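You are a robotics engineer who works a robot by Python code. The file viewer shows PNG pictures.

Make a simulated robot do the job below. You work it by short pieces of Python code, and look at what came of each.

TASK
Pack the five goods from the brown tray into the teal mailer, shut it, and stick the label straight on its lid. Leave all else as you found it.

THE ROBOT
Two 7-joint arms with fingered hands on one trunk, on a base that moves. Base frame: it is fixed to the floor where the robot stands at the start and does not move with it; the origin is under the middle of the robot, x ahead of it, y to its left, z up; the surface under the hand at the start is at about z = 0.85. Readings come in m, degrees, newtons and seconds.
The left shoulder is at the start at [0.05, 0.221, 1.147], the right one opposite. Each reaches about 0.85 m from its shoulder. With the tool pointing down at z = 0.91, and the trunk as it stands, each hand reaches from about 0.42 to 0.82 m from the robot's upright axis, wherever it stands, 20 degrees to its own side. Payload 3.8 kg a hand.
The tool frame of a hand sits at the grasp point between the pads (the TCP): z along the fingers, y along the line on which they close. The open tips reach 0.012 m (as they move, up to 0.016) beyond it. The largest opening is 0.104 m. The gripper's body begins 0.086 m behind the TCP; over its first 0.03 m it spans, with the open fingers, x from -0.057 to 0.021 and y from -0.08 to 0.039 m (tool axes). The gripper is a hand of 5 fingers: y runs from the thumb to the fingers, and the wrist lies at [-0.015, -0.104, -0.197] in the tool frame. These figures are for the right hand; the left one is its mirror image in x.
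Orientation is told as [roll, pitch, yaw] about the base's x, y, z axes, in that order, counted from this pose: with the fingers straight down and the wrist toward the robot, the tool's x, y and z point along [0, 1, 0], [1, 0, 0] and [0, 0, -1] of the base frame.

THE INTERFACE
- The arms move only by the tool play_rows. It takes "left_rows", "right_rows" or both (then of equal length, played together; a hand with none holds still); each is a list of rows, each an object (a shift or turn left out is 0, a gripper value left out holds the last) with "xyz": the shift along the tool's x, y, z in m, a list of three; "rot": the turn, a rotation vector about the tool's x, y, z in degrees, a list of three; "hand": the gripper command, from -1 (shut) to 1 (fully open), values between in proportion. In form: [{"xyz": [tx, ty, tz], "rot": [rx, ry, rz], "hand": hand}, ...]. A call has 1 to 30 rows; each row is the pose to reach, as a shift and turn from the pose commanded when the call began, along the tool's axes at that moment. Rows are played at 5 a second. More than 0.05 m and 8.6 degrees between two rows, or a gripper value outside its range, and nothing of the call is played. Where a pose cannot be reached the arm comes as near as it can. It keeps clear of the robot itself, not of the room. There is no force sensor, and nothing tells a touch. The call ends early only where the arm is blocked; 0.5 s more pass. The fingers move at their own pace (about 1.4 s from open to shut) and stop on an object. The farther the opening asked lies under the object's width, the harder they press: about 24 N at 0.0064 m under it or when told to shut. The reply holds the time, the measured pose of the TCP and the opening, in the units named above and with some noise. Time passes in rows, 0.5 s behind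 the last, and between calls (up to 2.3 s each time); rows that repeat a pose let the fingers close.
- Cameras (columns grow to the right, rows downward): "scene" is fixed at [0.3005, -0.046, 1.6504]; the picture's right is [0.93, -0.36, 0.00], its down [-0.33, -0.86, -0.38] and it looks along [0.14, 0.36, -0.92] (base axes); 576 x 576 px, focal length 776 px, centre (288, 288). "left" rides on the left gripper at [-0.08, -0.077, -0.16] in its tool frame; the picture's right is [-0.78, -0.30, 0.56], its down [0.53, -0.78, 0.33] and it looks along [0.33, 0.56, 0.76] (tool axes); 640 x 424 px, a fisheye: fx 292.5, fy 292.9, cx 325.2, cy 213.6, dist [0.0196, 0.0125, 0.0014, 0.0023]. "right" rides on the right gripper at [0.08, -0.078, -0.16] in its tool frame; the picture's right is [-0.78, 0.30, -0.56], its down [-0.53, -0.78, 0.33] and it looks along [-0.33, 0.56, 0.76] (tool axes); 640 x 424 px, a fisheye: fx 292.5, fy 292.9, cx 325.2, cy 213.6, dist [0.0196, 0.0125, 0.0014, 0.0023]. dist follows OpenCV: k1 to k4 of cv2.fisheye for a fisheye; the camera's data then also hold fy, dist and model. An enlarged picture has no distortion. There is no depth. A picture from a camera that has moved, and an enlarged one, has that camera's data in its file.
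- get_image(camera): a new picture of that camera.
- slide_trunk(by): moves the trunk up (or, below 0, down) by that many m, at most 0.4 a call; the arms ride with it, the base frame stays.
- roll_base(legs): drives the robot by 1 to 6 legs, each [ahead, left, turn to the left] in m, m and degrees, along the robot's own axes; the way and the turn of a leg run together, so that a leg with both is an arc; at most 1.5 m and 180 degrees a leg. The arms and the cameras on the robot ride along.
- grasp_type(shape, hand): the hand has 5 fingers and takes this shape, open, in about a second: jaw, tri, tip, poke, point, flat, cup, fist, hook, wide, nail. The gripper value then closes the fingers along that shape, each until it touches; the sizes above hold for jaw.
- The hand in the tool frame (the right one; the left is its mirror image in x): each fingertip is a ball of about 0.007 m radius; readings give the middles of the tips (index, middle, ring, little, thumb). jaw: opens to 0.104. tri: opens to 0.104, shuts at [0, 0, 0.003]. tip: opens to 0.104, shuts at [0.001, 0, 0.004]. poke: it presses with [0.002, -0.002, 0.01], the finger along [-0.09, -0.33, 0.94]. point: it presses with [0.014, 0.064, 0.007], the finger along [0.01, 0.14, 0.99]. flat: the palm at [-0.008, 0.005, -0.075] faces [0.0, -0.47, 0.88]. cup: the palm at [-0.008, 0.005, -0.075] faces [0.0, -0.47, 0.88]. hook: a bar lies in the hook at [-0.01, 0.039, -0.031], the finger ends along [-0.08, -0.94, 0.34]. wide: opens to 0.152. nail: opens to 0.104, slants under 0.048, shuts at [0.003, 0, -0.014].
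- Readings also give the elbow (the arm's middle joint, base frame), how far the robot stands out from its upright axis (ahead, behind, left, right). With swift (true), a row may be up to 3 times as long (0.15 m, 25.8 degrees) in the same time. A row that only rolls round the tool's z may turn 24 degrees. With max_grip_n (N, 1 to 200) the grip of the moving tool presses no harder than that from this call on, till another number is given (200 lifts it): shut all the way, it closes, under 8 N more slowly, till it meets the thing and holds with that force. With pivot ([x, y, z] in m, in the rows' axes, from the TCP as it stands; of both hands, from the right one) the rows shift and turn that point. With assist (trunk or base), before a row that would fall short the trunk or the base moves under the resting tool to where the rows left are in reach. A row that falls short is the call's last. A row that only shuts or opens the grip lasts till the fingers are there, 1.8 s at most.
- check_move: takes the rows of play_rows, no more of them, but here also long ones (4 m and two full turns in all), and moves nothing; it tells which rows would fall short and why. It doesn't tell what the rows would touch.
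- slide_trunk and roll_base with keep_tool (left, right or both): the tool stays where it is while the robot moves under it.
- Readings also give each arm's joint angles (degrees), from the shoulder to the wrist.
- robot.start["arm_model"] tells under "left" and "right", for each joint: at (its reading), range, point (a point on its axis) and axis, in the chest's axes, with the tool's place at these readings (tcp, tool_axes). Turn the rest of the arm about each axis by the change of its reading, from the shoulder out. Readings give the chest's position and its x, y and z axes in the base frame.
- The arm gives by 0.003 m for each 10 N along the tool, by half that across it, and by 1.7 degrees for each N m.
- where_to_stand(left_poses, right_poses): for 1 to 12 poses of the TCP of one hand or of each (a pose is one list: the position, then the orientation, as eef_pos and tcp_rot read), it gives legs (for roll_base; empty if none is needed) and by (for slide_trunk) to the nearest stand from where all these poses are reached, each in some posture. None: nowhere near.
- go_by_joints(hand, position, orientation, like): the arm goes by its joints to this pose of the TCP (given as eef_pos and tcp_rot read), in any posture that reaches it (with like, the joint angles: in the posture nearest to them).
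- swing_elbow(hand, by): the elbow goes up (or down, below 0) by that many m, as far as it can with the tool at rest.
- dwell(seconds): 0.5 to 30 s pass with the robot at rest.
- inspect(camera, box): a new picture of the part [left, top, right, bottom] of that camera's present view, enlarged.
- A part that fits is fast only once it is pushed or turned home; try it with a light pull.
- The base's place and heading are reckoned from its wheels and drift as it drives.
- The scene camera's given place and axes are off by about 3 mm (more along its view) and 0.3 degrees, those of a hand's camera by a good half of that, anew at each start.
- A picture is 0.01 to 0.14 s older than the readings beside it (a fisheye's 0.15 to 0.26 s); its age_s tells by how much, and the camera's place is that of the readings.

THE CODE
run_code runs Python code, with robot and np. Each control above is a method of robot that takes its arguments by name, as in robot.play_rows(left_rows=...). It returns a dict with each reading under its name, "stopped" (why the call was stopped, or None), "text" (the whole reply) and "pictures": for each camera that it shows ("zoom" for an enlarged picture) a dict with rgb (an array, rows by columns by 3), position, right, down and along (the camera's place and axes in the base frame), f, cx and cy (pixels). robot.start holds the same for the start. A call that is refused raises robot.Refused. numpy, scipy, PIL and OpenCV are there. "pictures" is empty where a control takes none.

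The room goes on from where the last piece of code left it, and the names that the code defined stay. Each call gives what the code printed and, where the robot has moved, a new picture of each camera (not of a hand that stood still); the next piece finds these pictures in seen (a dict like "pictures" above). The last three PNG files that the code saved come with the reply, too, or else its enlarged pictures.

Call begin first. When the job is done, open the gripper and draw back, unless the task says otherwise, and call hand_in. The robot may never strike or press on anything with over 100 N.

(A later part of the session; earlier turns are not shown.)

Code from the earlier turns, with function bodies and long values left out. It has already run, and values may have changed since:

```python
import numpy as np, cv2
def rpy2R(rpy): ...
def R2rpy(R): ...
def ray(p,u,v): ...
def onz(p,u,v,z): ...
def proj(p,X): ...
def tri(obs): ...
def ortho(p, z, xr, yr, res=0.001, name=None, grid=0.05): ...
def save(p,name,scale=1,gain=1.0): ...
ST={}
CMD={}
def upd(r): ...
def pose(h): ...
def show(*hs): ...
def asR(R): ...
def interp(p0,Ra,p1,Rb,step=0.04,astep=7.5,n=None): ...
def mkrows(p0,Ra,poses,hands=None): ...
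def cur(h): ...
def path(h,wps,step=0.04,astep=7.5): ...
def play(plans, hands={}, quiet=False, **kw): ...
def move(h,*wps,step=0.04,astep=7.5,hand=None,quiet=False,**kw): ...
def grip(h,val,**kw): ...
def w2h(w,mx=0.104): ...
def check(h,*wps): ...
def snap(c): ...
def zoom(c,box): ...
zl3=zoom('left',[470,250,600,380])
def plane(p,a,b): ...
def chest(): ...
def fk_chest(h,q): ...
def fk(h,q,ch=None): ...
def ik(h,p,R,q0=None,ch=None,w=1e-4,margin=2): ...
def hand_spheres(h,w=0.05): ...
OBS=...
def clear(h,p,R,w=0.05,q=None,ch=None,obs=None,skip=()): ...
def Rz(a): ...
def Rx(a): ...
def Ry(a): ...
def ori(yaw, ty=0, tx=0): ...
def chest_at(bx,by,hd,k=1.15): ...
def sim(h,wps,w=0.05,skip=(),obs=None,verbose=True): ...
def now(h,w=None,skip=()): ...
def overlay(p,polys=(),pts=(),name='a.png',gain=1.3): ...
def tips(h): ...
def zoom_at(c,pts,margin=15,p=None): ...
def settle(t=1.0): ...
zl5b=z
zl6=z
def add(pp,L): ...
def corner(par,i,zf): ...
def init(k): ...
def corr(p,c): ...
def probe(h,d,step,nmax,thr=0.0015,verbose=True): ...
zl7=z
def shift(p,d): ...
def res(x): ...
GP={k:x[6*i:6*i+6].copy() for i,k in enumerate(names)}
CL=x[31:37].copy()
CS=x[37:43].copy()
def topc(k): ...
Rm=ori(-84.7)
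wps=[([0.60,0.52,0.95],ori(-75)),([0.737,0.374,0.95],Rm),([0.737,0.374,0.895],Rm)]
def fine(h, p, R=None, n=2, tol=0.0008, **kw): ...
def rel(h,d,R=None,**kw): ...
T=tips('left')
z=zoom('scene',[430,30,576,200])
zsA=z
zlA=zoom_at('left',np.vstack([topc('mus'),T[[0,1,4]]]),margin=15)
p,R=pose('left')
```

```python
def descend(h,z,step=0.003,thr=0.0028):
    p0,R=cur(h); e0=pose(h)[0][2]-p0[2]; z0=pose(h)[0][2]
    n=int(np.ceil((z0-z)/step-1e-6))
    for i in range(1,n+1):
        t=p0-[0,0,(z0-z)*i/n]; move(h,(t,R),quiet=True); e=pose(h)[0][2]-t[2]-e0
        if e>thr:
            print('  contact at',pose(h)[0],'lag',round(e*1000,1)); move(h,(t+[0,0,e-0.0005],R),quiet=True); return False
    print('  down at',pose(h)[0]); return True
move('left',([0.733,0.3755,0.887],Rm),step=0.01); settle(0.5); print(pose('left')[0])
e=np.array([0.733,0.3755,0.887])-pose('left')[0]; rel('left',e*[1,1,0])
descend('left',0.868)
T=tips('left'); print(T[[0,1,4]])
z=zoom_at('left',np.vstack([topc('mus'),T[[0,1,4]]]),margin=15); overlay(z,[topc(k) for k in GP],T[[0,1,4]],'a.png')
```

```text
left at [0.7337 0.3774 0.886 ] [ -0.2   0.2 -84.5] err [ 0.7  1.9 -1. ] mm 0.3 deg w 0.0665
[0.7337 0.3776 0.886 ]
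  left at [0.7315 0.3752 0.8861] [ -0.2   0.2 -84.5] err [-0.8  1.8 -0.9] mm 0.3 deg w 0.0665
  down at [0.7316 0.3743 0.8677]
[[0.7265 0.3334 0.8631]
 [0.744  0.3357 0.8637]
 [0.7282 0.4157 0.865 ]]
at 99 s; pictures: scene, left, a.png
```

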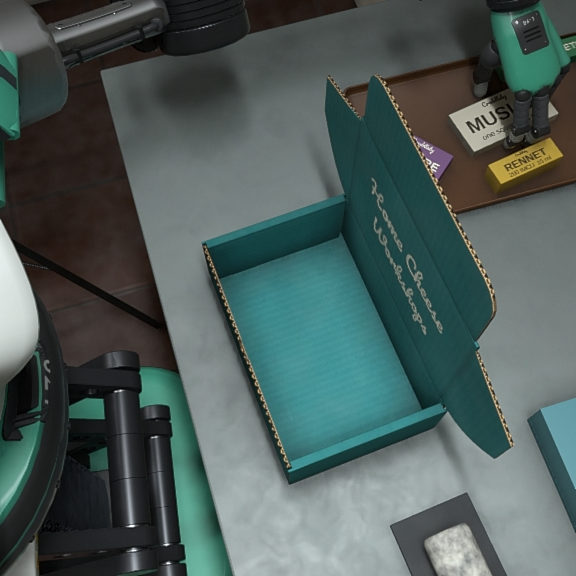

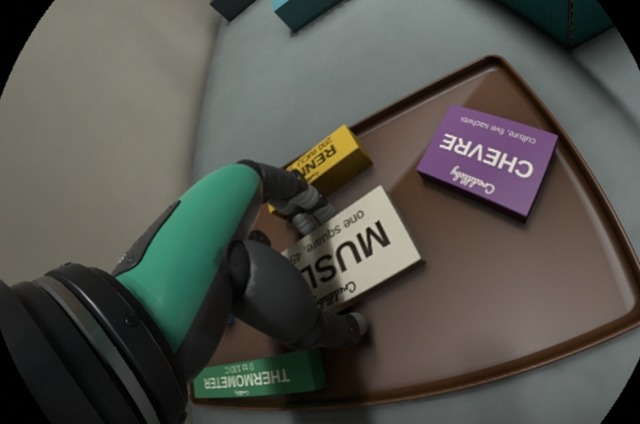

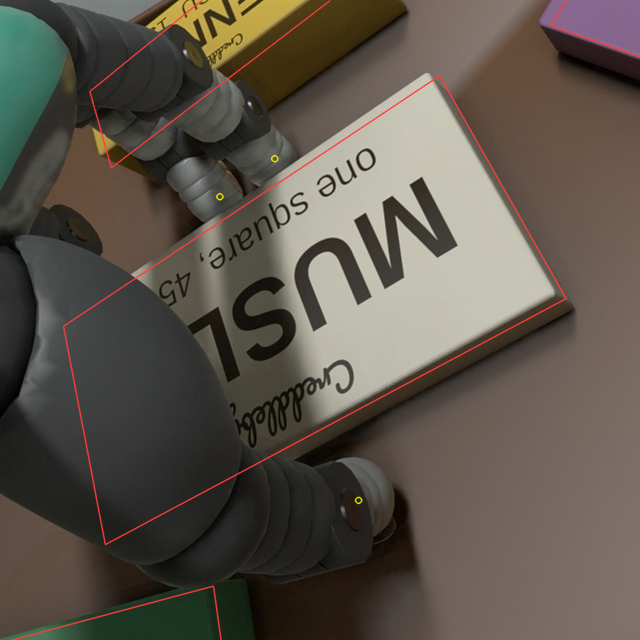

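```python
descend('left',0.866,step=0.002,thr=0.0015)
grip('left',-1,max_grip_n=10); print(ST['left_fingertips']); print(pose('left')[0])
rel('left',[0,0,0.02],step=0.007); rel('left',[0,0,0.06],step=0.02); settle(0.5)
print(ST['left_fingertips'])
z=zoom('left',[250,150,470,370]); save(z,'a.png',gain=1.3)
```

```text
contact at [0.7313 0.3747 0.8679] lag 1.9
  left width 0.0533 None
[[-0.0087, 0.0333, 0.0036], [0.0098, 0.0337, 0.0033], [0.0257, -0.0064, -0.0563], [0.0354, -0.0079, -0.0631], [-0.0005, -0.0344, 0.0024]]
[0.7315 0.3745 0.8684]
  left at [0.7314 0.3749 0.8873] [ -0.2   0.2 -84.5] err [-0.9  1.5 -1.3] mm 0.3 deg w 0.0512
  left at [0.7318 0.3739 0.9471] [ -0.1   0.2 -84.5] err [-0.5  0.5 -1.5] mm 0.3 deg w 0.0512
[[-0.0091, 0.0321, 0.0036], [0.0083, 0.0318, 0.0036], [0.0246, -0.0051, -0.0647], [0.0373, -0.0064, -0.0718], [-0.0005, -0.0344, 0.0024]]
at 104 s; pictures: scene, left, a.png
```

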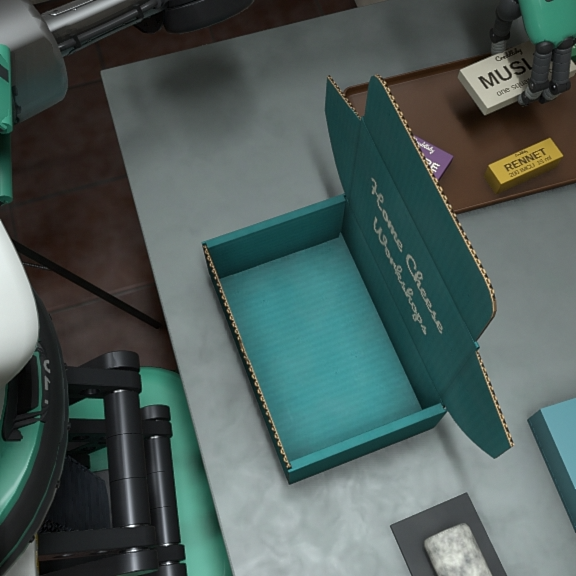

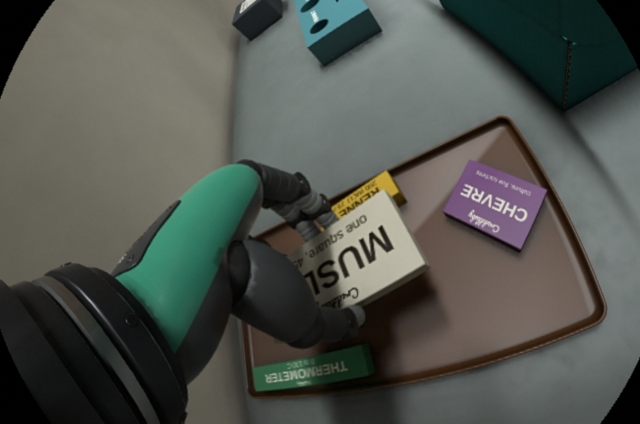

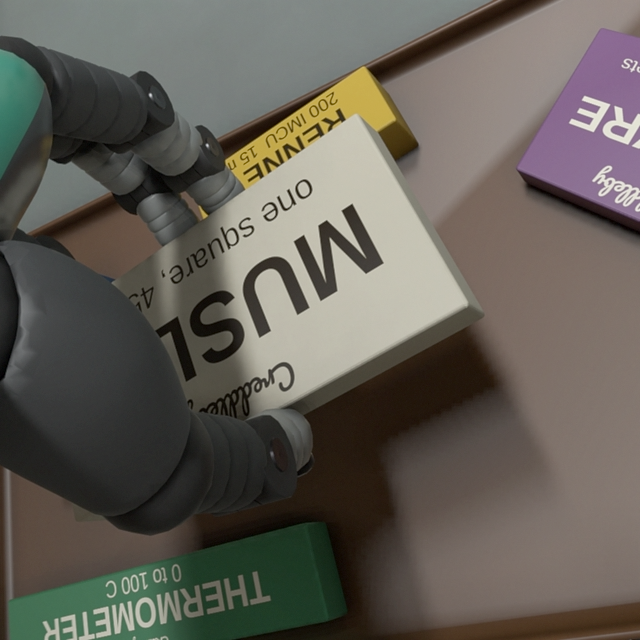

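```python
wps=[([0.66,0.47,1.02],ori(-85)),([0.55,0.50,1.04],ori(-88)),([0.41,0.48,1.04],ori(-90)),([0.40,0.36,1.04],ori(-90))]
sim('left',wps+[([0.415,0.22,1.0],ori(-90)),([0.415,0.22,0.87],ori(-90))],0.06,skip=['table']); r=check('left',*wps,([0.415,0.22,1.0],ori(-90)),([0.415,0.22,0.87],ori(-90)))
if 'every row' in r['text']:
    move('left',*wps,step=0.025); settle(); now('left'); Lm1=snap('left')
```

```text
sim left min (0.012, 'wL', 30, array([0.415, 0.22 , 0.896]), np.float64(0.0)) maxerr 0.0 qend [ 48.  64. -52. 133.  81. -62. -20.] elb [0.304 0.627 1.037]
every row is in reach
left fingertips at the last pose, as now bent (base frame): [[0.405, 0.19, 0.865], [0.422, 0.19, 0.865], [0.439, 0.226, 0.934], [0.451, 0.227, 0.94], [0.414, 0.257, 0.866]]
  left at [0.3991 0.3625 1.0397] [ -0.1   0.3 -89.8] err [-0.9  2.5 -0.3] mm 0.4 deg w 0.0512
clear left [('wingL', (0.04, 15)), ('lid', (0.054, 15)), ('wL', (0.089, 27))] q [47.9, 109.7, -25.4, 135.3, 139.1, -64.3, -50.0] elb [0.1662, 0.6842, 1.2234]
at 110 s; pictures: scene, left
```

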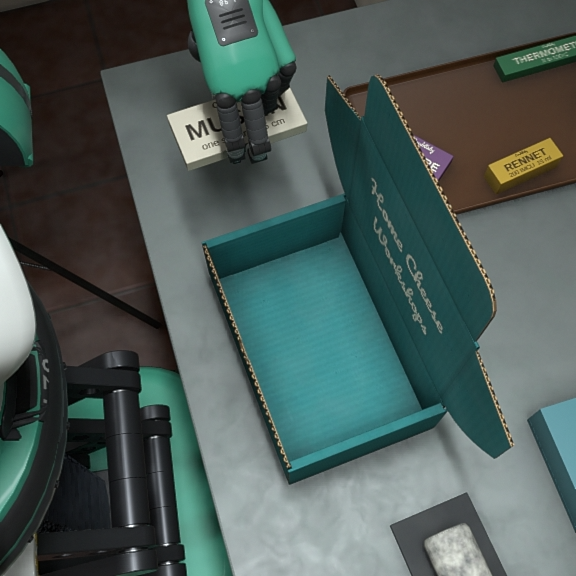

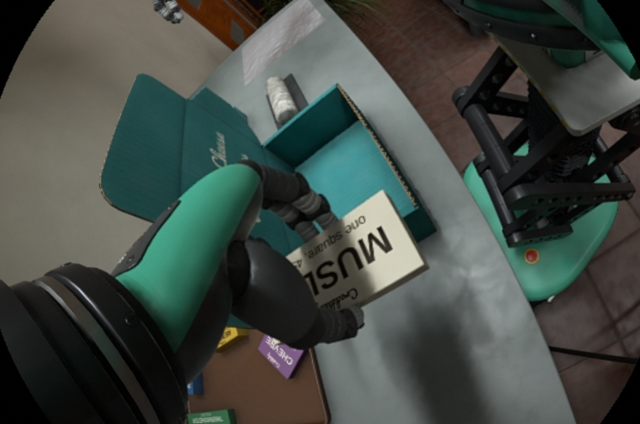

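```python
zsB=zoom('scene',[180,180,470,495]); save(zsB,'a.png',gain=1.5,scale=1.5)
zlB=zoom('left',[250,70,450,270]); save(zlB,'b.png',gain=1.5)
zrB=zoom('right',[50,0,250,190]); save(zrB,'c.png',gain=1.5)
```

```text
at 110 s; pictures: a.png, b.png, c.png
```

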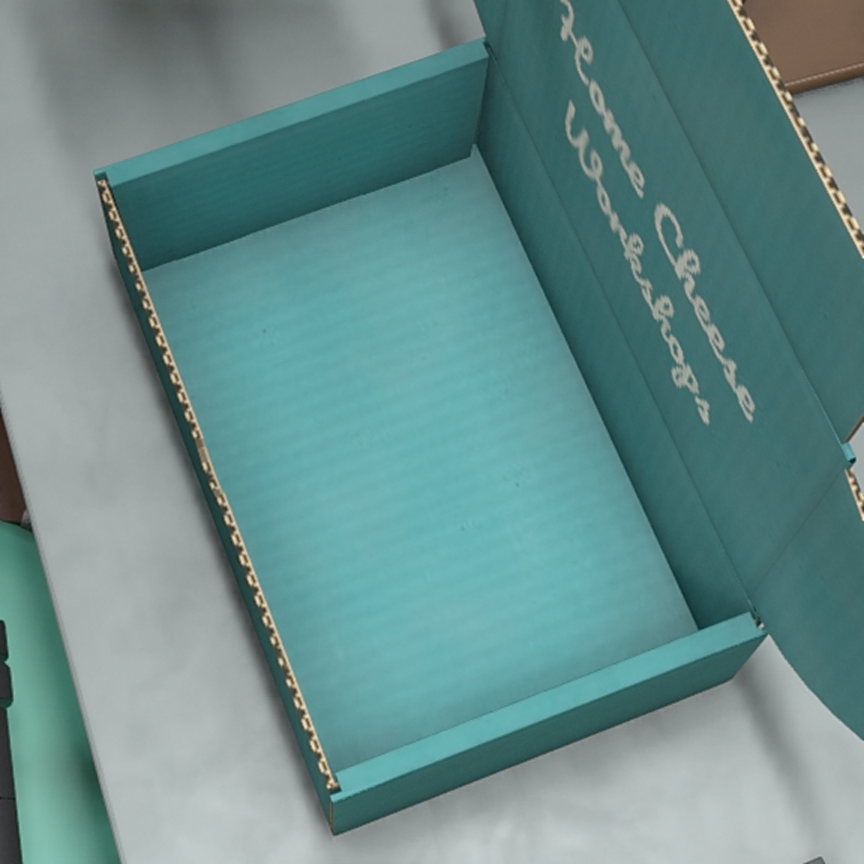

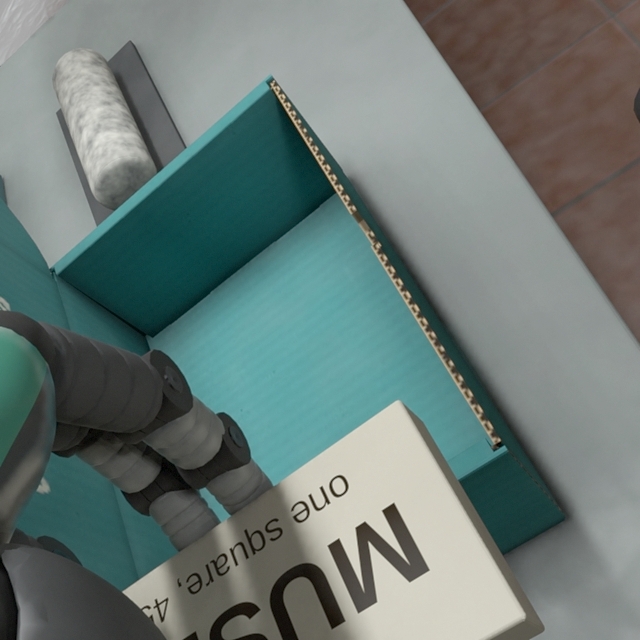

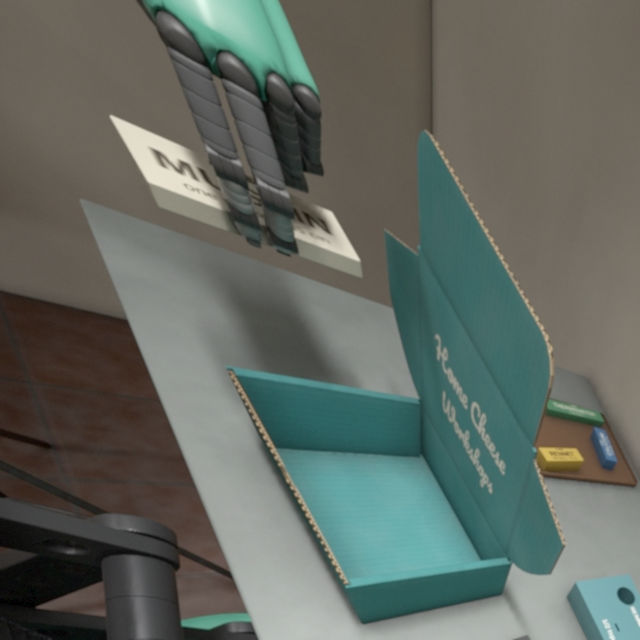

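```python
cs=corr(zsB,CS); cl=corr(zlB,CL); k=1.5
pts={'FL top outer':[(cs,94/k,172/k),(cl,508,450),(zrB,228,368)],
'FR top outer':[(cs,331/k,803/k),(cl,271,76),(zrB,348,590)],
'BR top outer':[(cs,765/k,633/k),(cl,52,267),(zrB,511,564)],
'BL top outer':[(cs,484/k,38/k),(zrB,419,400)],
'FR bottom':[(cs,336/k,835/k),(zrB,362,623)],
'BL floor':[(cs,476/k,150/k),(zrB,421,456)],
'BR top inner':[(cs,752/k,612/k),(cl,59,274),(zrB,506,556)],
'FR top inner':[(cs,337/k,776/k),(cl,271,86),(zrB,350,578)],
'BL top inner':[(cs,489/k,56/k),(zrB,420,406)],
}
for n,o in pts.items(): print(n,*tri(o))
print('FL bottom',onz(cl,567,518,.851),'FR bottom',onz(cs,336/k,835/k,.851),'BR floor',onz(cl,150,337,.854),'BL floor',onz(cs,476/k,150/k,.854))
for z in (.93,.935,.94): print(z,[onz(cs,u/k,v/k,z) for u,v in ((94,172),(331,803),(765,633),(484,38))])
```

```text
FL top outer [0.3389 0.3067 0.9364] [1.3, 3.3, 2.9]
FR top outer [0.3393 0.0587 0.9339] [1.0, 3.8, 2.8]
BR top outer [0.4977 0.0596 0.9349] [1.4, 1.1, 1.1]
BL top outer [0.4957 0.3069 0.9365] [1.7, 0.9]
FR bottom [0.3393 0.0583 0.8614] [3.5, 2.1]
BL floor [0.4929 0.298  0.8587] [3.1, 1.6]
BR top inner [0.4955 0.069  0.9362] [4.3, 1.8, 1.6]
FR top inner [0.3436 0.0674 0.9365] [3.1, 1.0, 2.0]
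BL top inner [0.4947 0.3004 0.9337] [2.7, 1.5]
FL bottom [0.3404 0.3058 0.851 ] FR bottom [0.3417 0.0597 0.851 ] BR floor [0.4949 0.0674 0.854 ] BL floor [0.496  0.2997 0.854 ]
0.93 [array([0.3398, 0.3093, 0.93  ]), array([0.3398, 0.0596, 0.93  ]), array([0.4997, 0.0601, 0.93  ]), array([0.4984, 0.31  , 0.93  ])]
0.935 [array([0.3395, 0.3068, 0.935 ]), array([0.3395, 0.0588, 0.935 ]), array([0.4984, 0.0594, 0.935 ]), array([0.4971, 0.3075, 0.935 ])]
0.94 [array([0.3392, 0.3043, 0.94  ]), array([0.3392, 0.0581, 0.94  ]), array([0.497 , 0.0587, 0.94  ]), array([0.4957, 0.305 , 0.94  ])]
at 110 s; pictures: none, as the robot has not moved
```

```python
OBS.update({'wF':([.339,.059,.85],[.343,.307,.936]),'wL':([.339,.298,.85],[.498,.307,.936]),'wR':([.339,.059,.85],[.498,.068,.936]),'lid':([.495,.065,.85],[.51,.302,1.175])})
R90=ori(-90)
wps=[([0.41,0.222,1.0],R90),([0.4215,0.222,0.96],R90),([0.4215,0.222,0.885],R90)]
sim('left',wps,0.06,skip=['table']); r=check('left',*wps)
move('left',*wps[:2],step=0.02); settle(0.5); now('left')
z=zoom('right',[50,0,250,190]); save(z,'a.png',gain=1.5)
```

```text
sim left min (0.012, 'lid', 4, array([0.422, 0.222, 0.96 ]), np.float64(0.0)) maxerr 0.0001 qend [-32. 135.  24. 132. 134. -17. -44.] elb [0.342 0.565 1.288]
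every row is in reach
left fingertips at the last pose, as now bent (base frame): [[0.412, 0.192, 0.88], [0.43, 0.192, 0.88], [0.446, 0.227, 0.949], [0.458, 0.229, 0.955], [0.421, 0.259, 0.881]]
  left at [0.42   0.2228 0.9585] [  0.    0.3 -89.8] err [-1.5  0.8 -1.5] mm 0.4 deg w 0.0512
clear left [('lid', (0.014, 4)), ('wingL', (0.022, 4)), ('wL', (0.038, 33))] q [48.6, 56.4, -33.8, 133.6, 88.5, -79.5, -15.3] elb [0.3189, 0.6077, 1.0209]
at 113 s; pictures: scene, left, a.png
```

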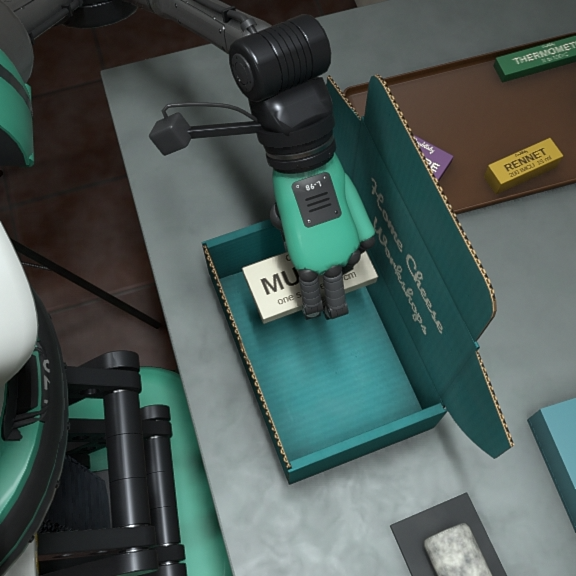

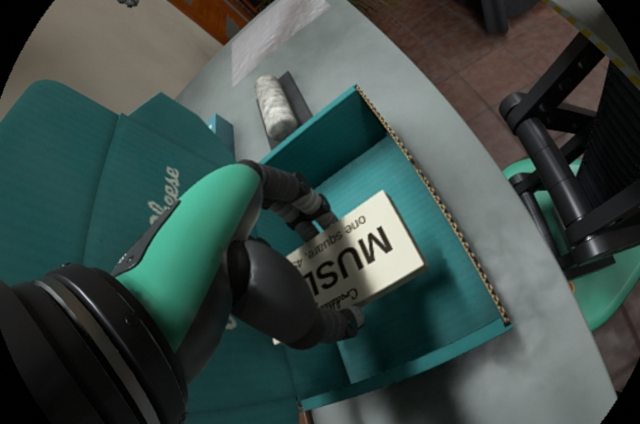

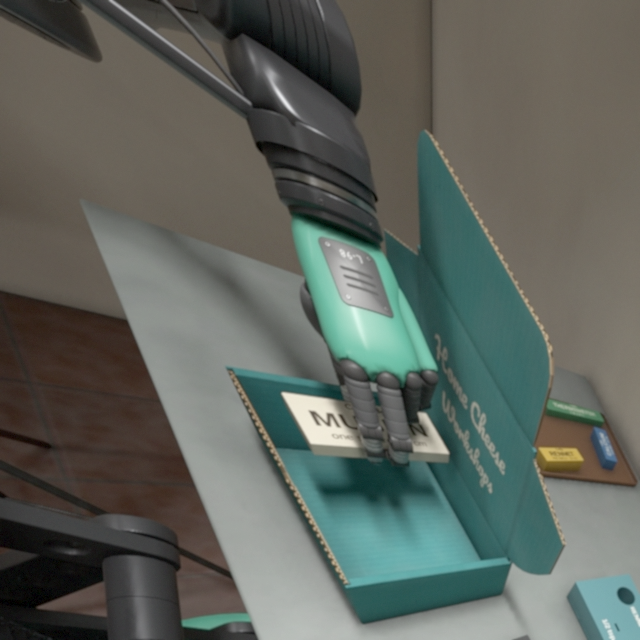

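```python
move('left',([0.4215,0.222,0.878],R90),step=0.015); now('left',skip=['table'])
descend('left',0.8655,step=0.0025,thr=0.002)
grip('left',w2h(0.068))
rel('left',[0,0,0.02],step=0.01)
move('left',([0.415,0.222,1.0],R90),step=0.025); now('left')
```

```text
left at [0.4209 0.2229 0.8773] [  0.    0.3 -89.8] err [-0.6  0.9 -0.7] mm 0.4 deg w 0.0512
clear left [('lid', (0.013, 4)), ('wingL', (0.015, 5)), ('wL', (0.015, 30))] q [37.7, 58.5, -38.7, 132.2, 79.4, -69.8, -21.9] elb [0.2926, 0.6181, 1.0064]
  down at [0.4206 0.2238 0.8661]
  left width 0.0706 None
  left at [0.4204 0.2227 0.8843] [  0.    0.2 -90. ] err [-1.1  0.7 -1.9] mm 0.2 deg w 0.0696
  left at [0.4152 0.2219 0.9995] [  0.    0.2 -90. ] err [ 0.2 -0.1 -0.5] mm 0.2 deg w 0.0696
clear left [('lid', (0.019, 4)), ('wingL', (0.047, 4)), ('wL', (0.061, 33))] q [54.4, 54.2, -31.6, 133.7, 92.6, -84.6, -11.1] elb [0.3372, 0.5986, 1.0325]
at 122 s; pictures: scene, left
```

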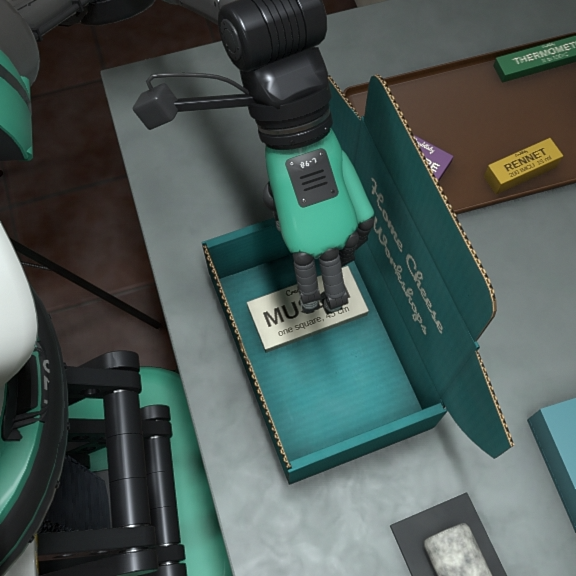

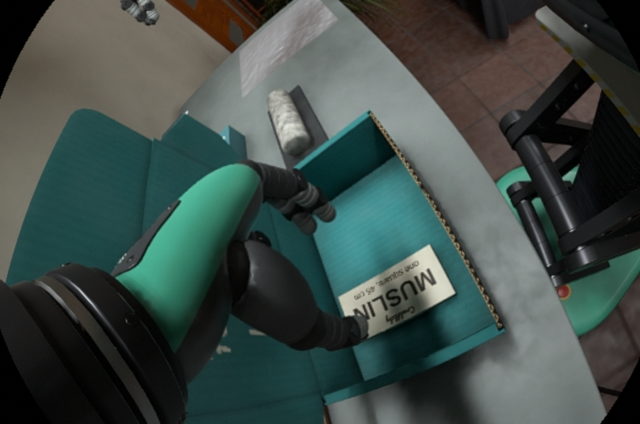

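```python
c5=corr(zl5b,CL); c6=corr(zl6,CL); c7=corr(zl7,CL); c3=corr(zl3,CL)
print('rim corner',tri([(c5,432,28),(c6,575,70),(c7,600,38)]))
for u,v in ((603,300),(608,400),(612,500),(594,150)): print('near rim inner top',onz(c6,u-6,v,.868),'outer',onz(c6,u+14,v,.868))
for u,v in ((100,596),(300,588),(500,578)): print('left rim',onz(c6,u,v,.868),onz(c6,u,v+18,.868))
Rc_=ori(-144.3)
pc=np.array([*GP['che'][:2],0.869])+Rc_[:,0]*0.006
for ty,tx in ((0,0),(8,0),(-8,0)):
    R=ori(-144.3,ty,tx)
    wps=[([0.40,0.36,1.03],R90),([0.41,0.48,1.04],R90),([0.58,0.50,1.03],ori(-100)),([0.63,0.42,1.0],ori(-125)),(pc+[0,0,0.07],R),(pc,R)]
    sim('left',wps,0.066,skip=['table']); r=check('left',*wps)
```

```text
rim corner (array([0.5559, 0.2821, 0.8595]), [0.9, 2.8, 2.5])
near rim inner top [0.562  0.3847 0.868 ] outer [0.5556 0.3867 0.868 ]
near rim inner top [0.5667 0.4214 0.868 ] outer [0.5604 0.423  0.868 ]
near rim inner top [0.5713 0.4558 0.868 ] outer [0.5652 0.457  0.868 ]
near rim inner top [0.5549 0.3246 0.868 ] outer [0.5482 0.3273 0.868 ]
left rim [0.778 0.458 0.868] [0.778  0.4656 0.868 ]
left rim [0.6846 0.4683 0.868 ] [0.6851 0.475  0.868 ]
left rim [0.6095 0.4759 0.868 ] [0.6104 0.4819 0.868 ]
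sim left min (0.022, 'lid', 4, array([0.412, 0.25 , 1.006]), np.float64(0.0)) maxerr 0.0001 qend [  78.   41.  -66.   59.  106. -107. -112.] elb [0.403 0.523 1.07 ]
every row is in reach
left fingertips at the last pose, as now bent (base frame): [[0.575, 0.336, 0.864], [0.585, 0.321, 0.864], [0.635, 0.337, 0.924], [0.641, 0.328, 0.93], [0.648, 0.378, 0.865]]
sim left min (0.022, 'lid', 4, array([0.412, 0.25 , 1.006]), np.float64(0.0)) maxerr 0.0001 qend [  75.   46.  -63.   66.  108. -102. -115.] elb [0.388 0.548 1.065]
every row is in reach
left fingertips at the last pose, as now bent (base frame): [[0.575, 0.336, 0.863], [0.586, 0.321, 0.865], [0.63, 0.343, 0.927], [0.636, 0.335, 0.935], [0.649, 0.377, 0.865]]
sim left min (0.022, 'lid', 4, array([0.412, 0.25 , 1.006]), np.float64(0.0)) maxerr 0.0001 qend [  88.   36.  -85.   51.  114. -107. -112.] elb [0.419 0.497 1.099]
every row is in reach
left fingertips at the last pose, as now bent (base frame): [[0.575, 0.336, 0.866], [0.585, 0.322, 0.863], [0.639, 0.331, 0.92], [0.646, 0.321, 0.924], [0.648, 0.378, 0.865]]
at 122 s; pictures: scene
```

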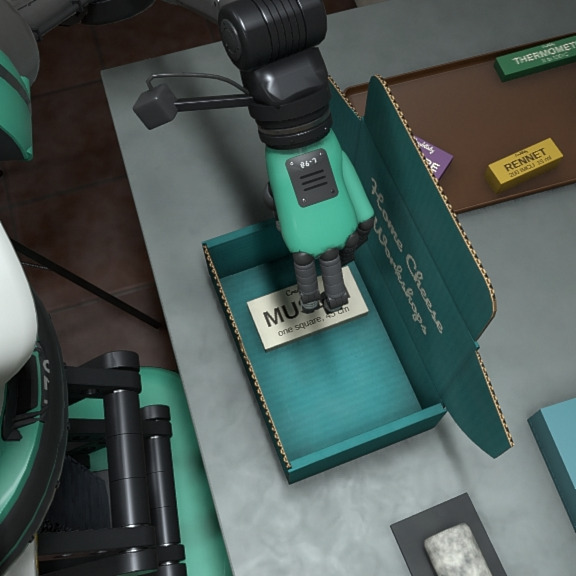

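```python
pc=np.array([*GP['che'][:2],0.869])+Rc_[:,0]*0.002
wps=[([0.40,0.36,1.03],R90),([0.41,0.48,1.04],R90),([0.58,0.50,1.03],ori(-100)),([0.63,0.42,1.0],ori(-125)),(pc+[0,0,0.07],Rc_)]
move('left',*wps[:3],step=0.035); now('left'); r=check('left',*wps[3:],(pc,Rc_))
if 'every row' in r['text']:
    move('left',*wps[3:],step=0.03); now('left')
    move('left',(pc+[0,0,0.025],Rc_),step=0.02); settle()
    T=tips('left'); print(T[[0,1,4]])
    z=zoom_at('left',np.vstack([topc('che'),T[[0,1,4]]]),margin=25); overlay(corr(z,CL),[topc(k) for k in GP],T[[0,1,4]],'a.png')
```

```text
left at [0.5805 0.5014 1.0301] [ -0.2   0.  -99.8] err [0.5 1.4 0.1] mm 0.3 deg w 0.0696
clear left [('wingL', (0.08, 18)), ('lid', (0.144, 18)), ('table', (0.168, 33))] q [-25.7, 112.0, 30.8, 79.1, 145.7, -87.2, -88.9] elb [0.2853, 0.6443, 1.2281]
every row is in reach
left fingertips at the last pose, as now bent (base frame): [[0.573, 0.339, 0.864], [0.583, 0.325, 0.864], [0.632, 0.34, 0.924], [0.639, 0.331, 0.93], [0.646, 0.381, 0.865]]
  left at [0.6115 0.3555 0.9375] [  -0.2    0.  -144.3] err [-0.5  1.4 -1.5] mm 0.2 deg w 0.0696
clear left [('wingL', (0.042, 18)), ('lid', (0.047, 18)), ('wL', (0.065, 18))] q [-61.0, 141.3, 48.7, 62.7, 149.9, -93.4, -122.1] elb [0.4071, 0.5172, 1.2124]
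  left at [0.6114 0.3554 0.8929] [  -0.3    0.1 -144.4] err [-0.6  1.3 -1.1] mm 0.3 deg w 0.0696
[[0.5733 0.3387 0.8895]
 [0.5831 0.3243 0.8881]
 [0.6462 0.3809 0.89  ]]
at 129 s; pictures: scene, left, a.png
```

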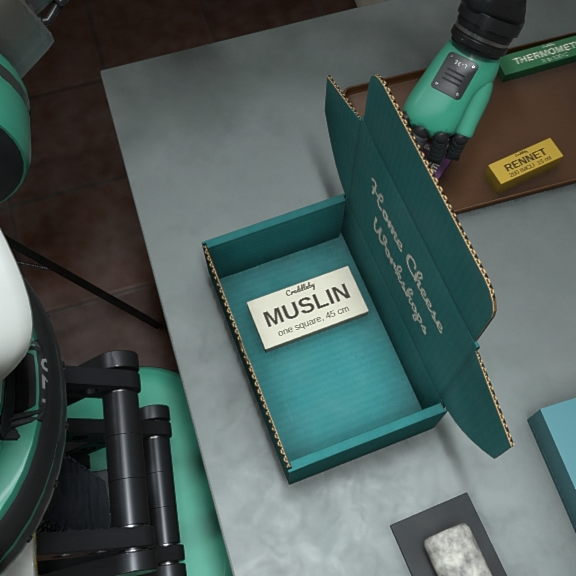

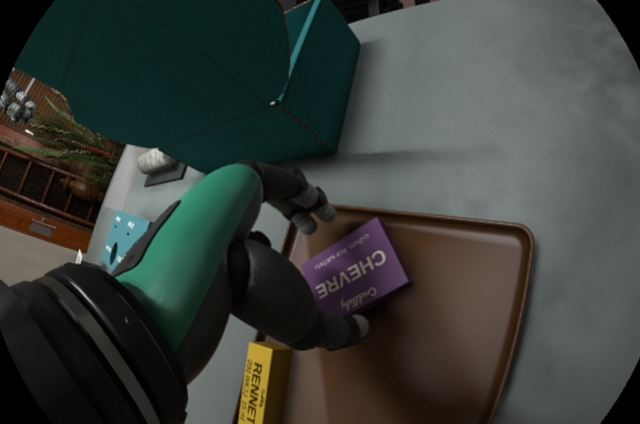

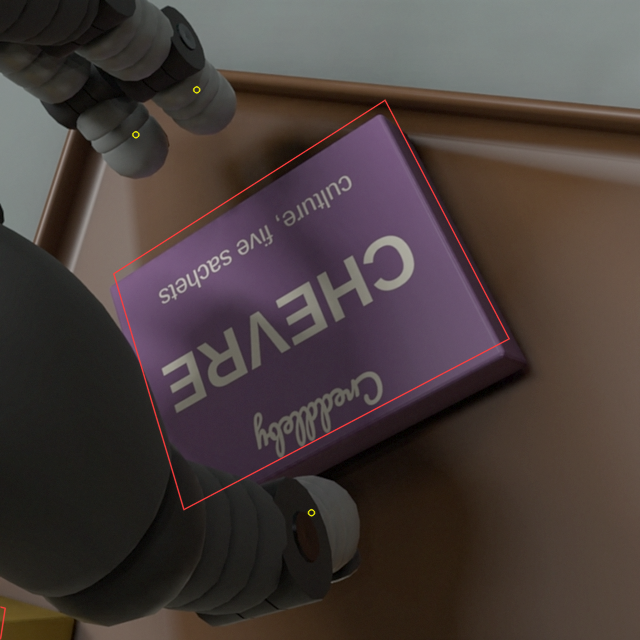

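```python
now('left',skip=['table'])
rel('left',[0,0,-0.012],step=0.006)
descend('left',0.868,step=0.0025,thr=0.002)
grip('left',-1,max_grip_n=10); print(pose('left')[0]); pg=pose('left')
rel('left',[0,0,0.02],step=0.007); rel('left',[0,0,0.05],step=0.02); settle(0.5)
print(ST['left_fingertips'])
z=zoom('left',[250,150,470,370]); save(z,'a.png',gain=1.3)
```

```text
clear left [('wingL', (0.043, 18)), ('lid', (0.047, 18)), ('wL', (0.056, 18))] q [-66.2, 142.1, 48.7, 61.2, 149.0, -89.9, -124.7] elb [0.4117, 0.5147, 1.1912]
  left at [0.6115 0.356  0.8807] [  -0.3    0.1 -144.4] err [-0.5  1.9 -1.3] mm 0.3 deg w 0.0696
  down at [0.612  0.3555 0.8686]
  left width 0.05 None
[0.6118 0.3559 0.8683]
  left at [0.6108 0.3553 0.8891] [  -0.2    0.1 -144.4] err [-1.2  1.2 -0.2] mm 0.2 deg w 0.0492
  left at [0.6118 0.3577 0.9394] [  -0.3    0.1 -144.4] err [-0.2  3.6  0.1] mm 0.3 deg w 0.0492
[[-0.0089, 0.0298, 0.0035], [0.0088, 0.0296, 0.0042], [0.0249, -0.0041, -0.066], [0.037, -0.0061, -0.0712], [0.0, -0.0343, 0.0033]]
at 138 s; pictures: scene, left, a.png
```

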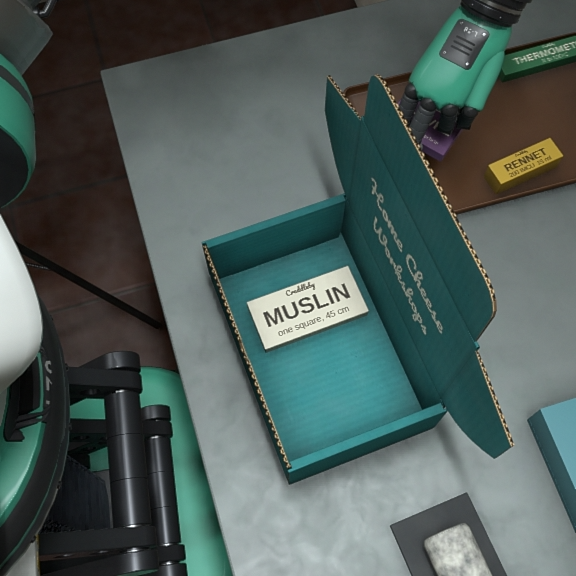

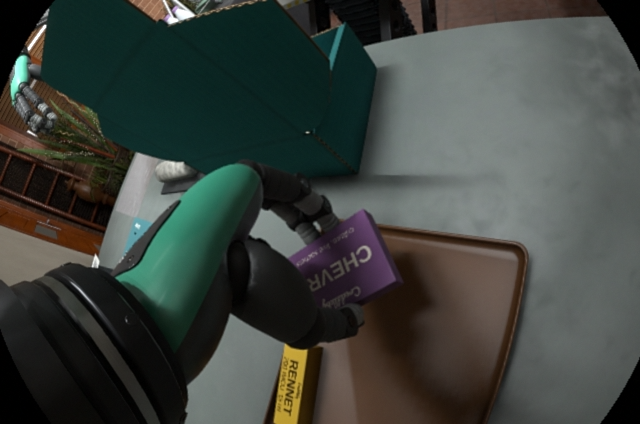

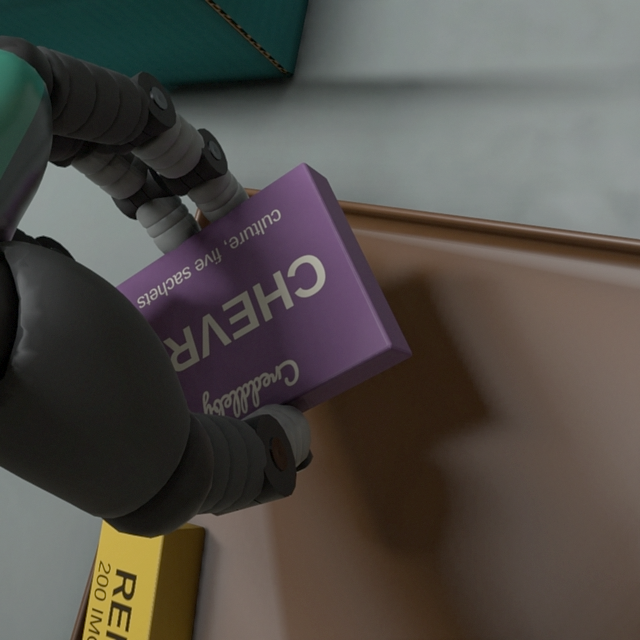

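```python
def safe(h,wps,w=0.06,more=(),minc=0.005,skip=('table',),step=0.03,**kw):
    m=sim(h,list(wps)+list(more),w,skip=skip); p0,Ra=cur(h)
    ps=[];p,R=p0,Ra
    for wp in list(wps)+list(more):
        p=p if wp[0] is None else np.array(wp[0],float); R=R if (len(wp)<2 or wp[1] is None) else asR(wp[1]); ps.append((p,R))
    t=robot.check_move(**{h+'_rows':mkrows(p0,Ra,ps)})['text']
    if 'every row' not in t or m<minc:
        print(t); raise RuntimeError('not safe')
    move(h,*wps,step=step,**kw); now(h,skip=skip)
safe('left',[([0.63,0.42,1.0],ori(-125)),([0.58,0.50,1.04],ori(-100)),([0.41,0.48,1.04],R90),([0.40,0.36,1.03],R90)],step=0.025)
safe('left',[([0.41,0.137,1.0],R90),([0.42,0.137,0.93],R90)],more=[([0.42,0.137,0.866],R90)],minc=0.0,step=0.025)
```

```text
sim left min (0.037, 'wingL', 15, array([0.404, 0.408, 1.034]), np.float64(0.0)) maxerr 0.0 qend [-19.  80.  50. 136. 121. -81. -35.] elb [0.207 0.688 1.103]
  left at [0.3992 0.3602 1.0291] [ -0.2   0.1 -90.1] err [-0.8  0.2 -0.9] mm 0.2 deg w 0.0492
clear left [('wingL', (0.04, 15)), ('lid', (0.049, 15)), ('wL', (0.085, 27))] q [-13.5, 78.7, 43.9, 135.7, 119.9, -82.3, -34.4] elb [0.2108, 0.6899, 1.0975]
sim left min (0.005, 'wR', 18, array([0.42 , 0.137, 0.887]), np.float64(0.0)) maxerr 0.0 qend [-49. 145.  42. 125. 103. -17.  -6.] elb [0.395 0.507 1.255]
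  left at [0.4199 0.1386 0.9289] [ -0.2   0.1 -90.1] err [-0.1  1.6 -1.1] mm 0.2 deg w 0.0484
clear left [('lid', (0.013, 7)), ('wR', (0.023, 26)), ('wingR', (0.043, 13))] q [-44.4, 139.3, 48.9, 126.6, 114.2, -26.5, -13.0] elb [0.3749, 0.5326, 1.2685]
at 146 s; pictures: scene, left
```

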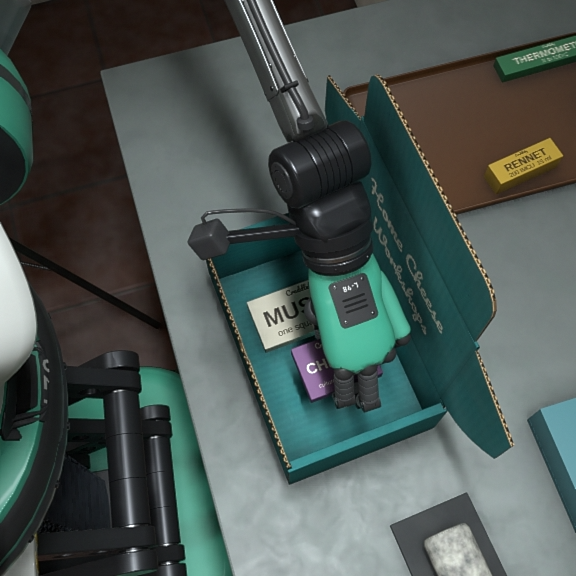

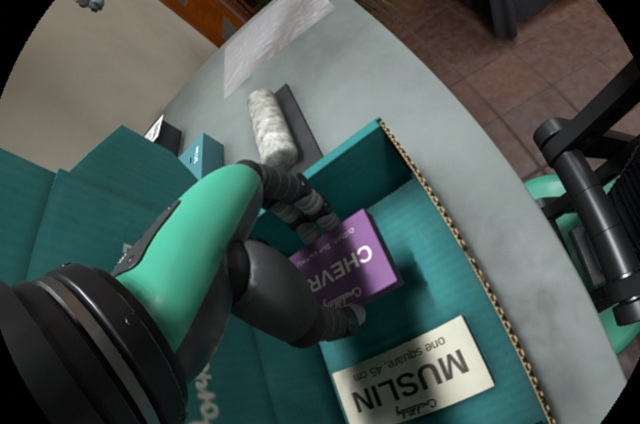

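```python
move('left',([0.423,0.137,0.878],R90),step=0.015); now('left',skip=['table'])
descend('left',0.8665,step=0.0025,thr=0.002)
grip('left',w2h(0.064))
rel('left',[0,0,0.02],step=0.01)
safe('left',[([0.415,0.14,0.99],R90),([0.40,0.36,1.03],R90)],minc=0.0)
```

```text
left at [0.4216 0.1389 0.8768] [ -0.2   0.1 -90. ] err [-1.4  1.9 -1.2] mm 0.2 deg w 0.0483
clear left [('wR', (0.01, 18)), ('lid', (0.012, 7)), ('wingL', (0.021, 7))] q [-51.2, 142.1, 45.4, 124.7, 103.8, -20.5, -8.4] elb [0.391, 0.5191, 1.2487]
  down at [0.4223 0.1388 0.867 ]
  left width 0.0648 None
  left at [0.4216 0.1388 0.8865] [ -0.1   0.1 -90.1] err [-1.4  1.8 -1.2] mm 0.2 deg w 0.0647
sim left min (0.01, 'wR', 18, array([0.421, 0.138, 0.913]), np.float64(0.0)) maxerr 0.0 qend [-30.  81.  58. 136. 122. -79. -36.] elb [0.203 0.691 1.118]
  left at [0.3989 0.362  1.0284] [ -0.1   0.  -90.1] err [-1.1  2.  -1.6] mm 0.1 deg w 0.0647
clear left [('wingL', (0.04, 15)), ('lid', (0.051, 15)), ('wL', (0.083, 27))] q [-25.3, 80.1, 54.2, 135.7, 121.1, -80.1, -36.1] elb [0.2012, 0.6888, 1.1102]
at 156 s; pictures: scene, left
```

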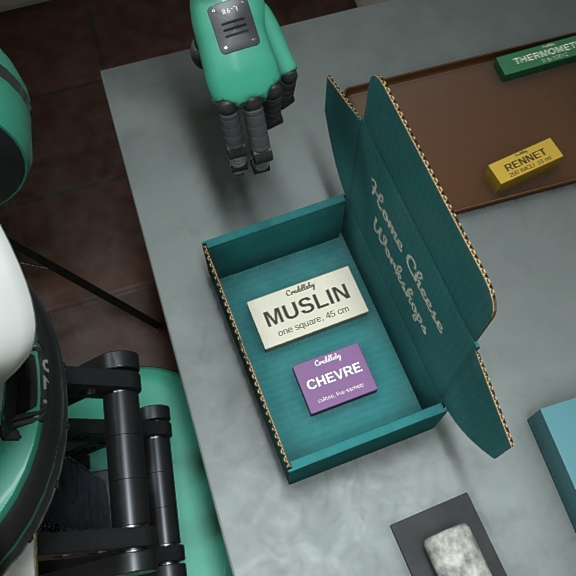

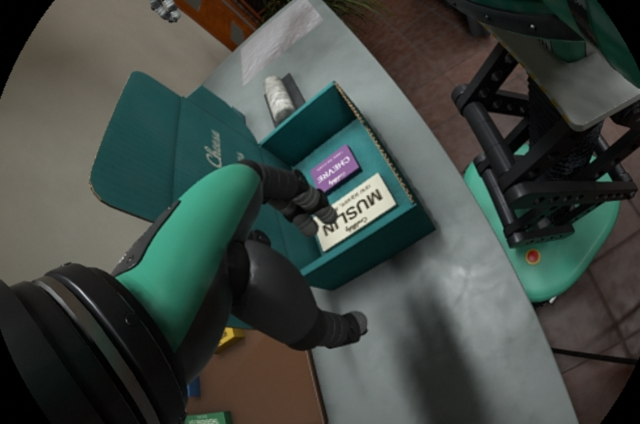

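```python
def repost(h,p,R,q0):
    p=np.array(p,float); q,e=ik(h,p,R,q0=q0)
    r=upd(robot.go_by_joints(hand=h,position=list(p),orientation=list(R2rpy(R)),like=list(q))); CMD.pop(h,None); print('wanted',np.round(q),r['stopped']); now(h)
safe('left',[([0.41,0.50,1.08],R90),([0.60,0.54,1.12],ori(-70))],hand=w2h(0.046))
if ST['left_joint angles'][0]<50: repost('left',[0.62,0.53,1.12],ori(-70),[62,60,-18,83,100,-103,-46])
z=zoom('scene',[460,110,576,210]); zsC=corr(z,CS); overlay(zsC,[topc(k) for k in GP],[],'a.png')
```

```text
sim left min (0.037, 'wingL', 15, array([0.402, 0.388, 1.04 ]), np.float64(0.0)) maxerr 0.0 qend [-30. 104.  57.  76. 128. -89. -56.] elb [0.269 0.662 1.205]
  left at [0.6017 0.54   1.1195] [ -0.1   0.6 -70.3] err [ 1.7  0.  -0.5] mm 0.7 deg w 0.0455
clear left [('wingL', (0.156, 18)), ('lid', (0.203, 18)), ('wF', (0.24, 34))] q [-28.3, 104.2, 55.4, 75.5, 128.7, -90.2, -55.9] elb [0.2718, 0.6615, 1.2055]
wanted [  77.   61.  -20.   72.   93. -111.  -48.] None
clear left [('wingL', (0.163, 18)), ('lid', (0.204, 18)), ('table', (0.22, 41))] q [80.0, 65.0, -28.7, 71.5, 98.7, -107.3, -48.5] elb [0.3287, 0.6298, 1.1241]
at 163 s; pictures: scene, left, a.png
```

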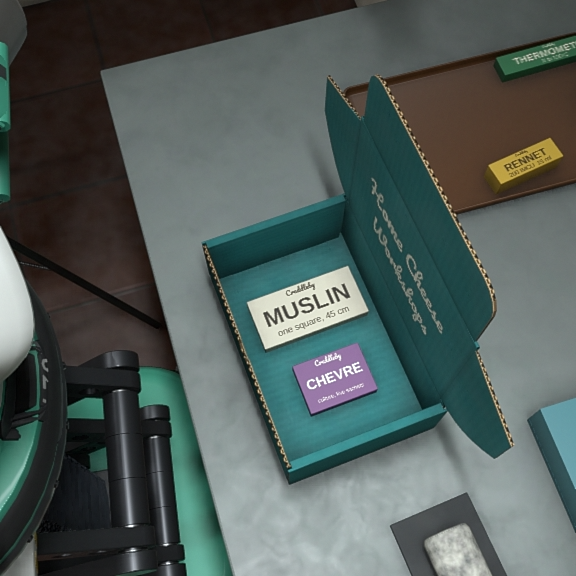

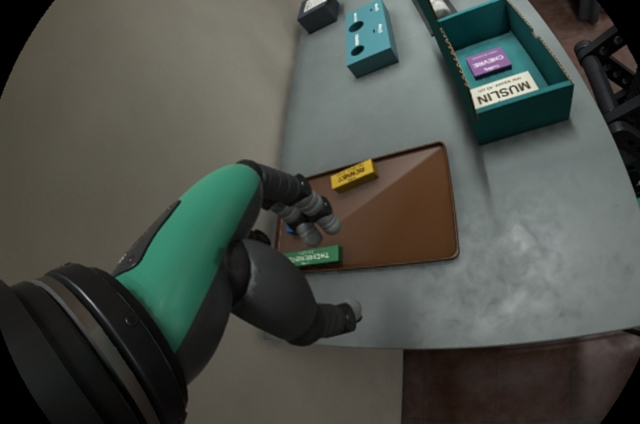

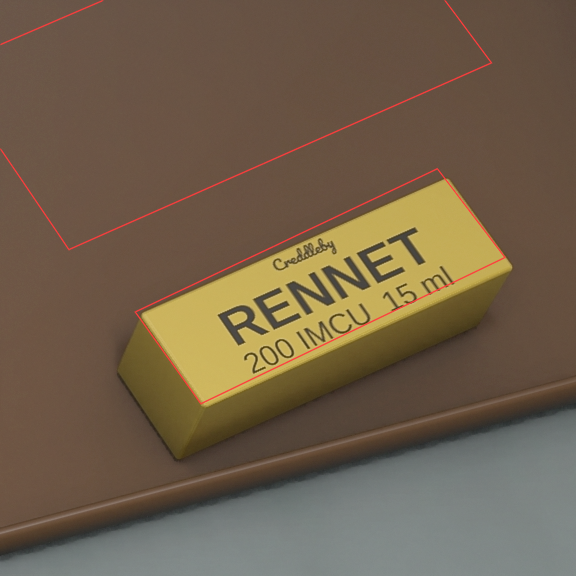

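```python
P=np.array([onz(zsC,u,v,.881) for u,v in ((141,314),(448,178),(512,267),(203,406))]); print(P,P.mean(0),np.degrees(np.arctan2(*(P[1]-P[0]+P[2]-P[3])[[1,0]])))
print('rim',onz(zsC,290,455,.866),onz(zsC,290,475,.866))
GP['ren'][:3]=[0.7255,0.301,5.0]
Rr=ori(-85)
safe('left',[([0.70,0.40,1.0],Rr),([0.7255,0.3025,0.94],Rr)],more=[([0.7255,0.3025,0.875],Rr)],hand=w2h(0.039))
move('left',([0.7255,0.3025,0.90],Rr),step=0.02); settle()
T=tips('left'); print(T[[0,1,4]])
z=zoom_at('left',np.vstack([topc('ren'),T[[0,1,4]]]),margin=25); overlay(z,[topc('ren')],T[[0,1,4]],'a.png')
```

```text
[[0.681  0.3096 0.881 ]
 [0.7649 0.3171 0.881 ]
 [0.7672 0.2902 0.881 ]
 [0.6833 0.2827 0.881 ]] [0.7241 0.2999 0.881 ] 5.120569941867061
rim [0.7038 0.2702 0.866 ] [0.7013 0.2655 0.866 ]
sim left min (0.04, 'wingL', 45, array([0.726, 0.302, 0.875]), np.float64(0.0)) maxerr 0.0 qend [ 73.  31. -43.  48.  86. -83. -68.] elb [0.411 0.482 1.049]
  left at [0.7242 0.3017 0.9393] [ -0.2   0.  -84.5] err [-1.3 -0.8 -0.7] mm 0.5 deg w 0.0391
clear left [('wingL', (0.044, 44)), ('lid', (0.111, 45)), ('wall', (0.15, 13))] q [78.1, 31.9, -42.9, 50.9, 86.4, -87.9, -62.1] elb [0.4168, 0.4869, 1.0714]
  left at [0.7266 0.3012 0.8993] [ -0.2  -0.1 -84.9] err [ 1.1 -1.3 -0.7] mm 0.2 deg w 0.0391
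[[0.7209 0.2733 0.8956]
 [0.7376 0.275  0.896 ]
 [0.7246 0.3288 0.8969]]
at 168 s; pictures: scene, left, a.png
```

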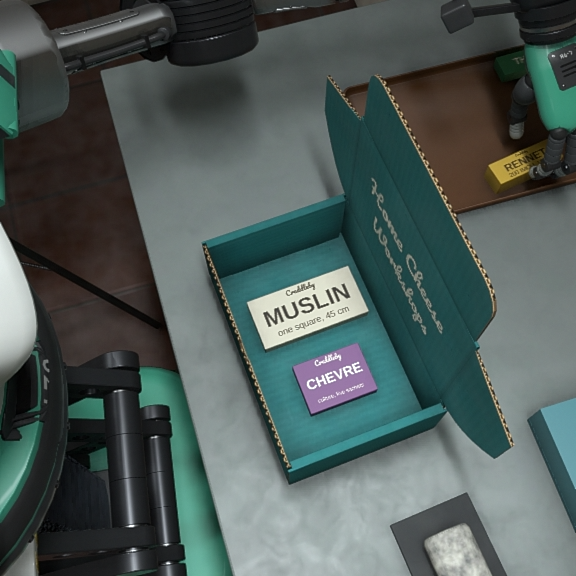

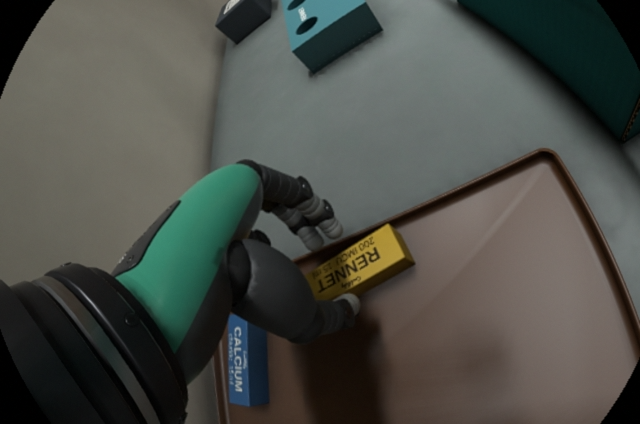

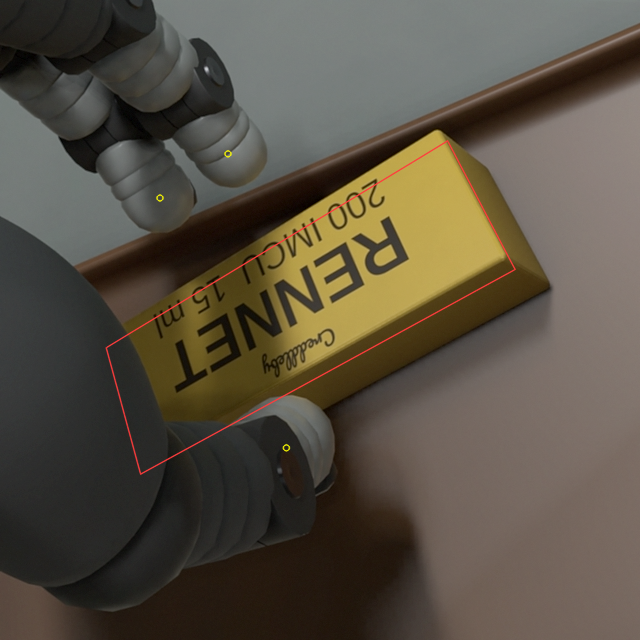

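```python
rel('left',[-0.001,0.002,-0.011],step=0.006)
descend('left',0.8765,step=0.0025,thr=0.002)
grip('left',-1,max_grip_n=10); pg=pose('left'); print(pg[0])
rel('left',[0,0,0.02],step=0.007); rel('left',[0,0.01,0.05],step=0.02); settle(0.5)
print(ST['left_fingertips'])
z=zoom('left',[250,150,470,370]); save(z,'a.png',gain=1.3)
```

```text
left at [0.7244 0.3026 0.8892] [ -0.1  -0.1 -85. ] err [-0.1 -1.9  0.2] mm 0.1 deg w 0.0391
  down at [0.7255 0.3044 0.8763]
  left width 0.0225 None
[0.7255 0.3044 0.8763]
  left at [0.7246 0.3041 0.8969] [ -0.1   0.  -85. ] err [ 0.1 -0.4  0.6] mm 0.1 deg w 0.021
  left at [0.7256 0.3158 0.9469] [ -0.1  -0.1 -84.9] err [1.1 1.3 0.6] mm 0.2 deg w 0.021
[[-0.0091, 0.0167, 0.0046], [0.0077, 0.0183, 0.0045], [0.0245, -0.0033, -0.0653], [0.0371, -0.0064, -0.0712], [-0.0001, -0.0213, 0.0026]]
at 176 s; pictures: scene, left, a.png
```

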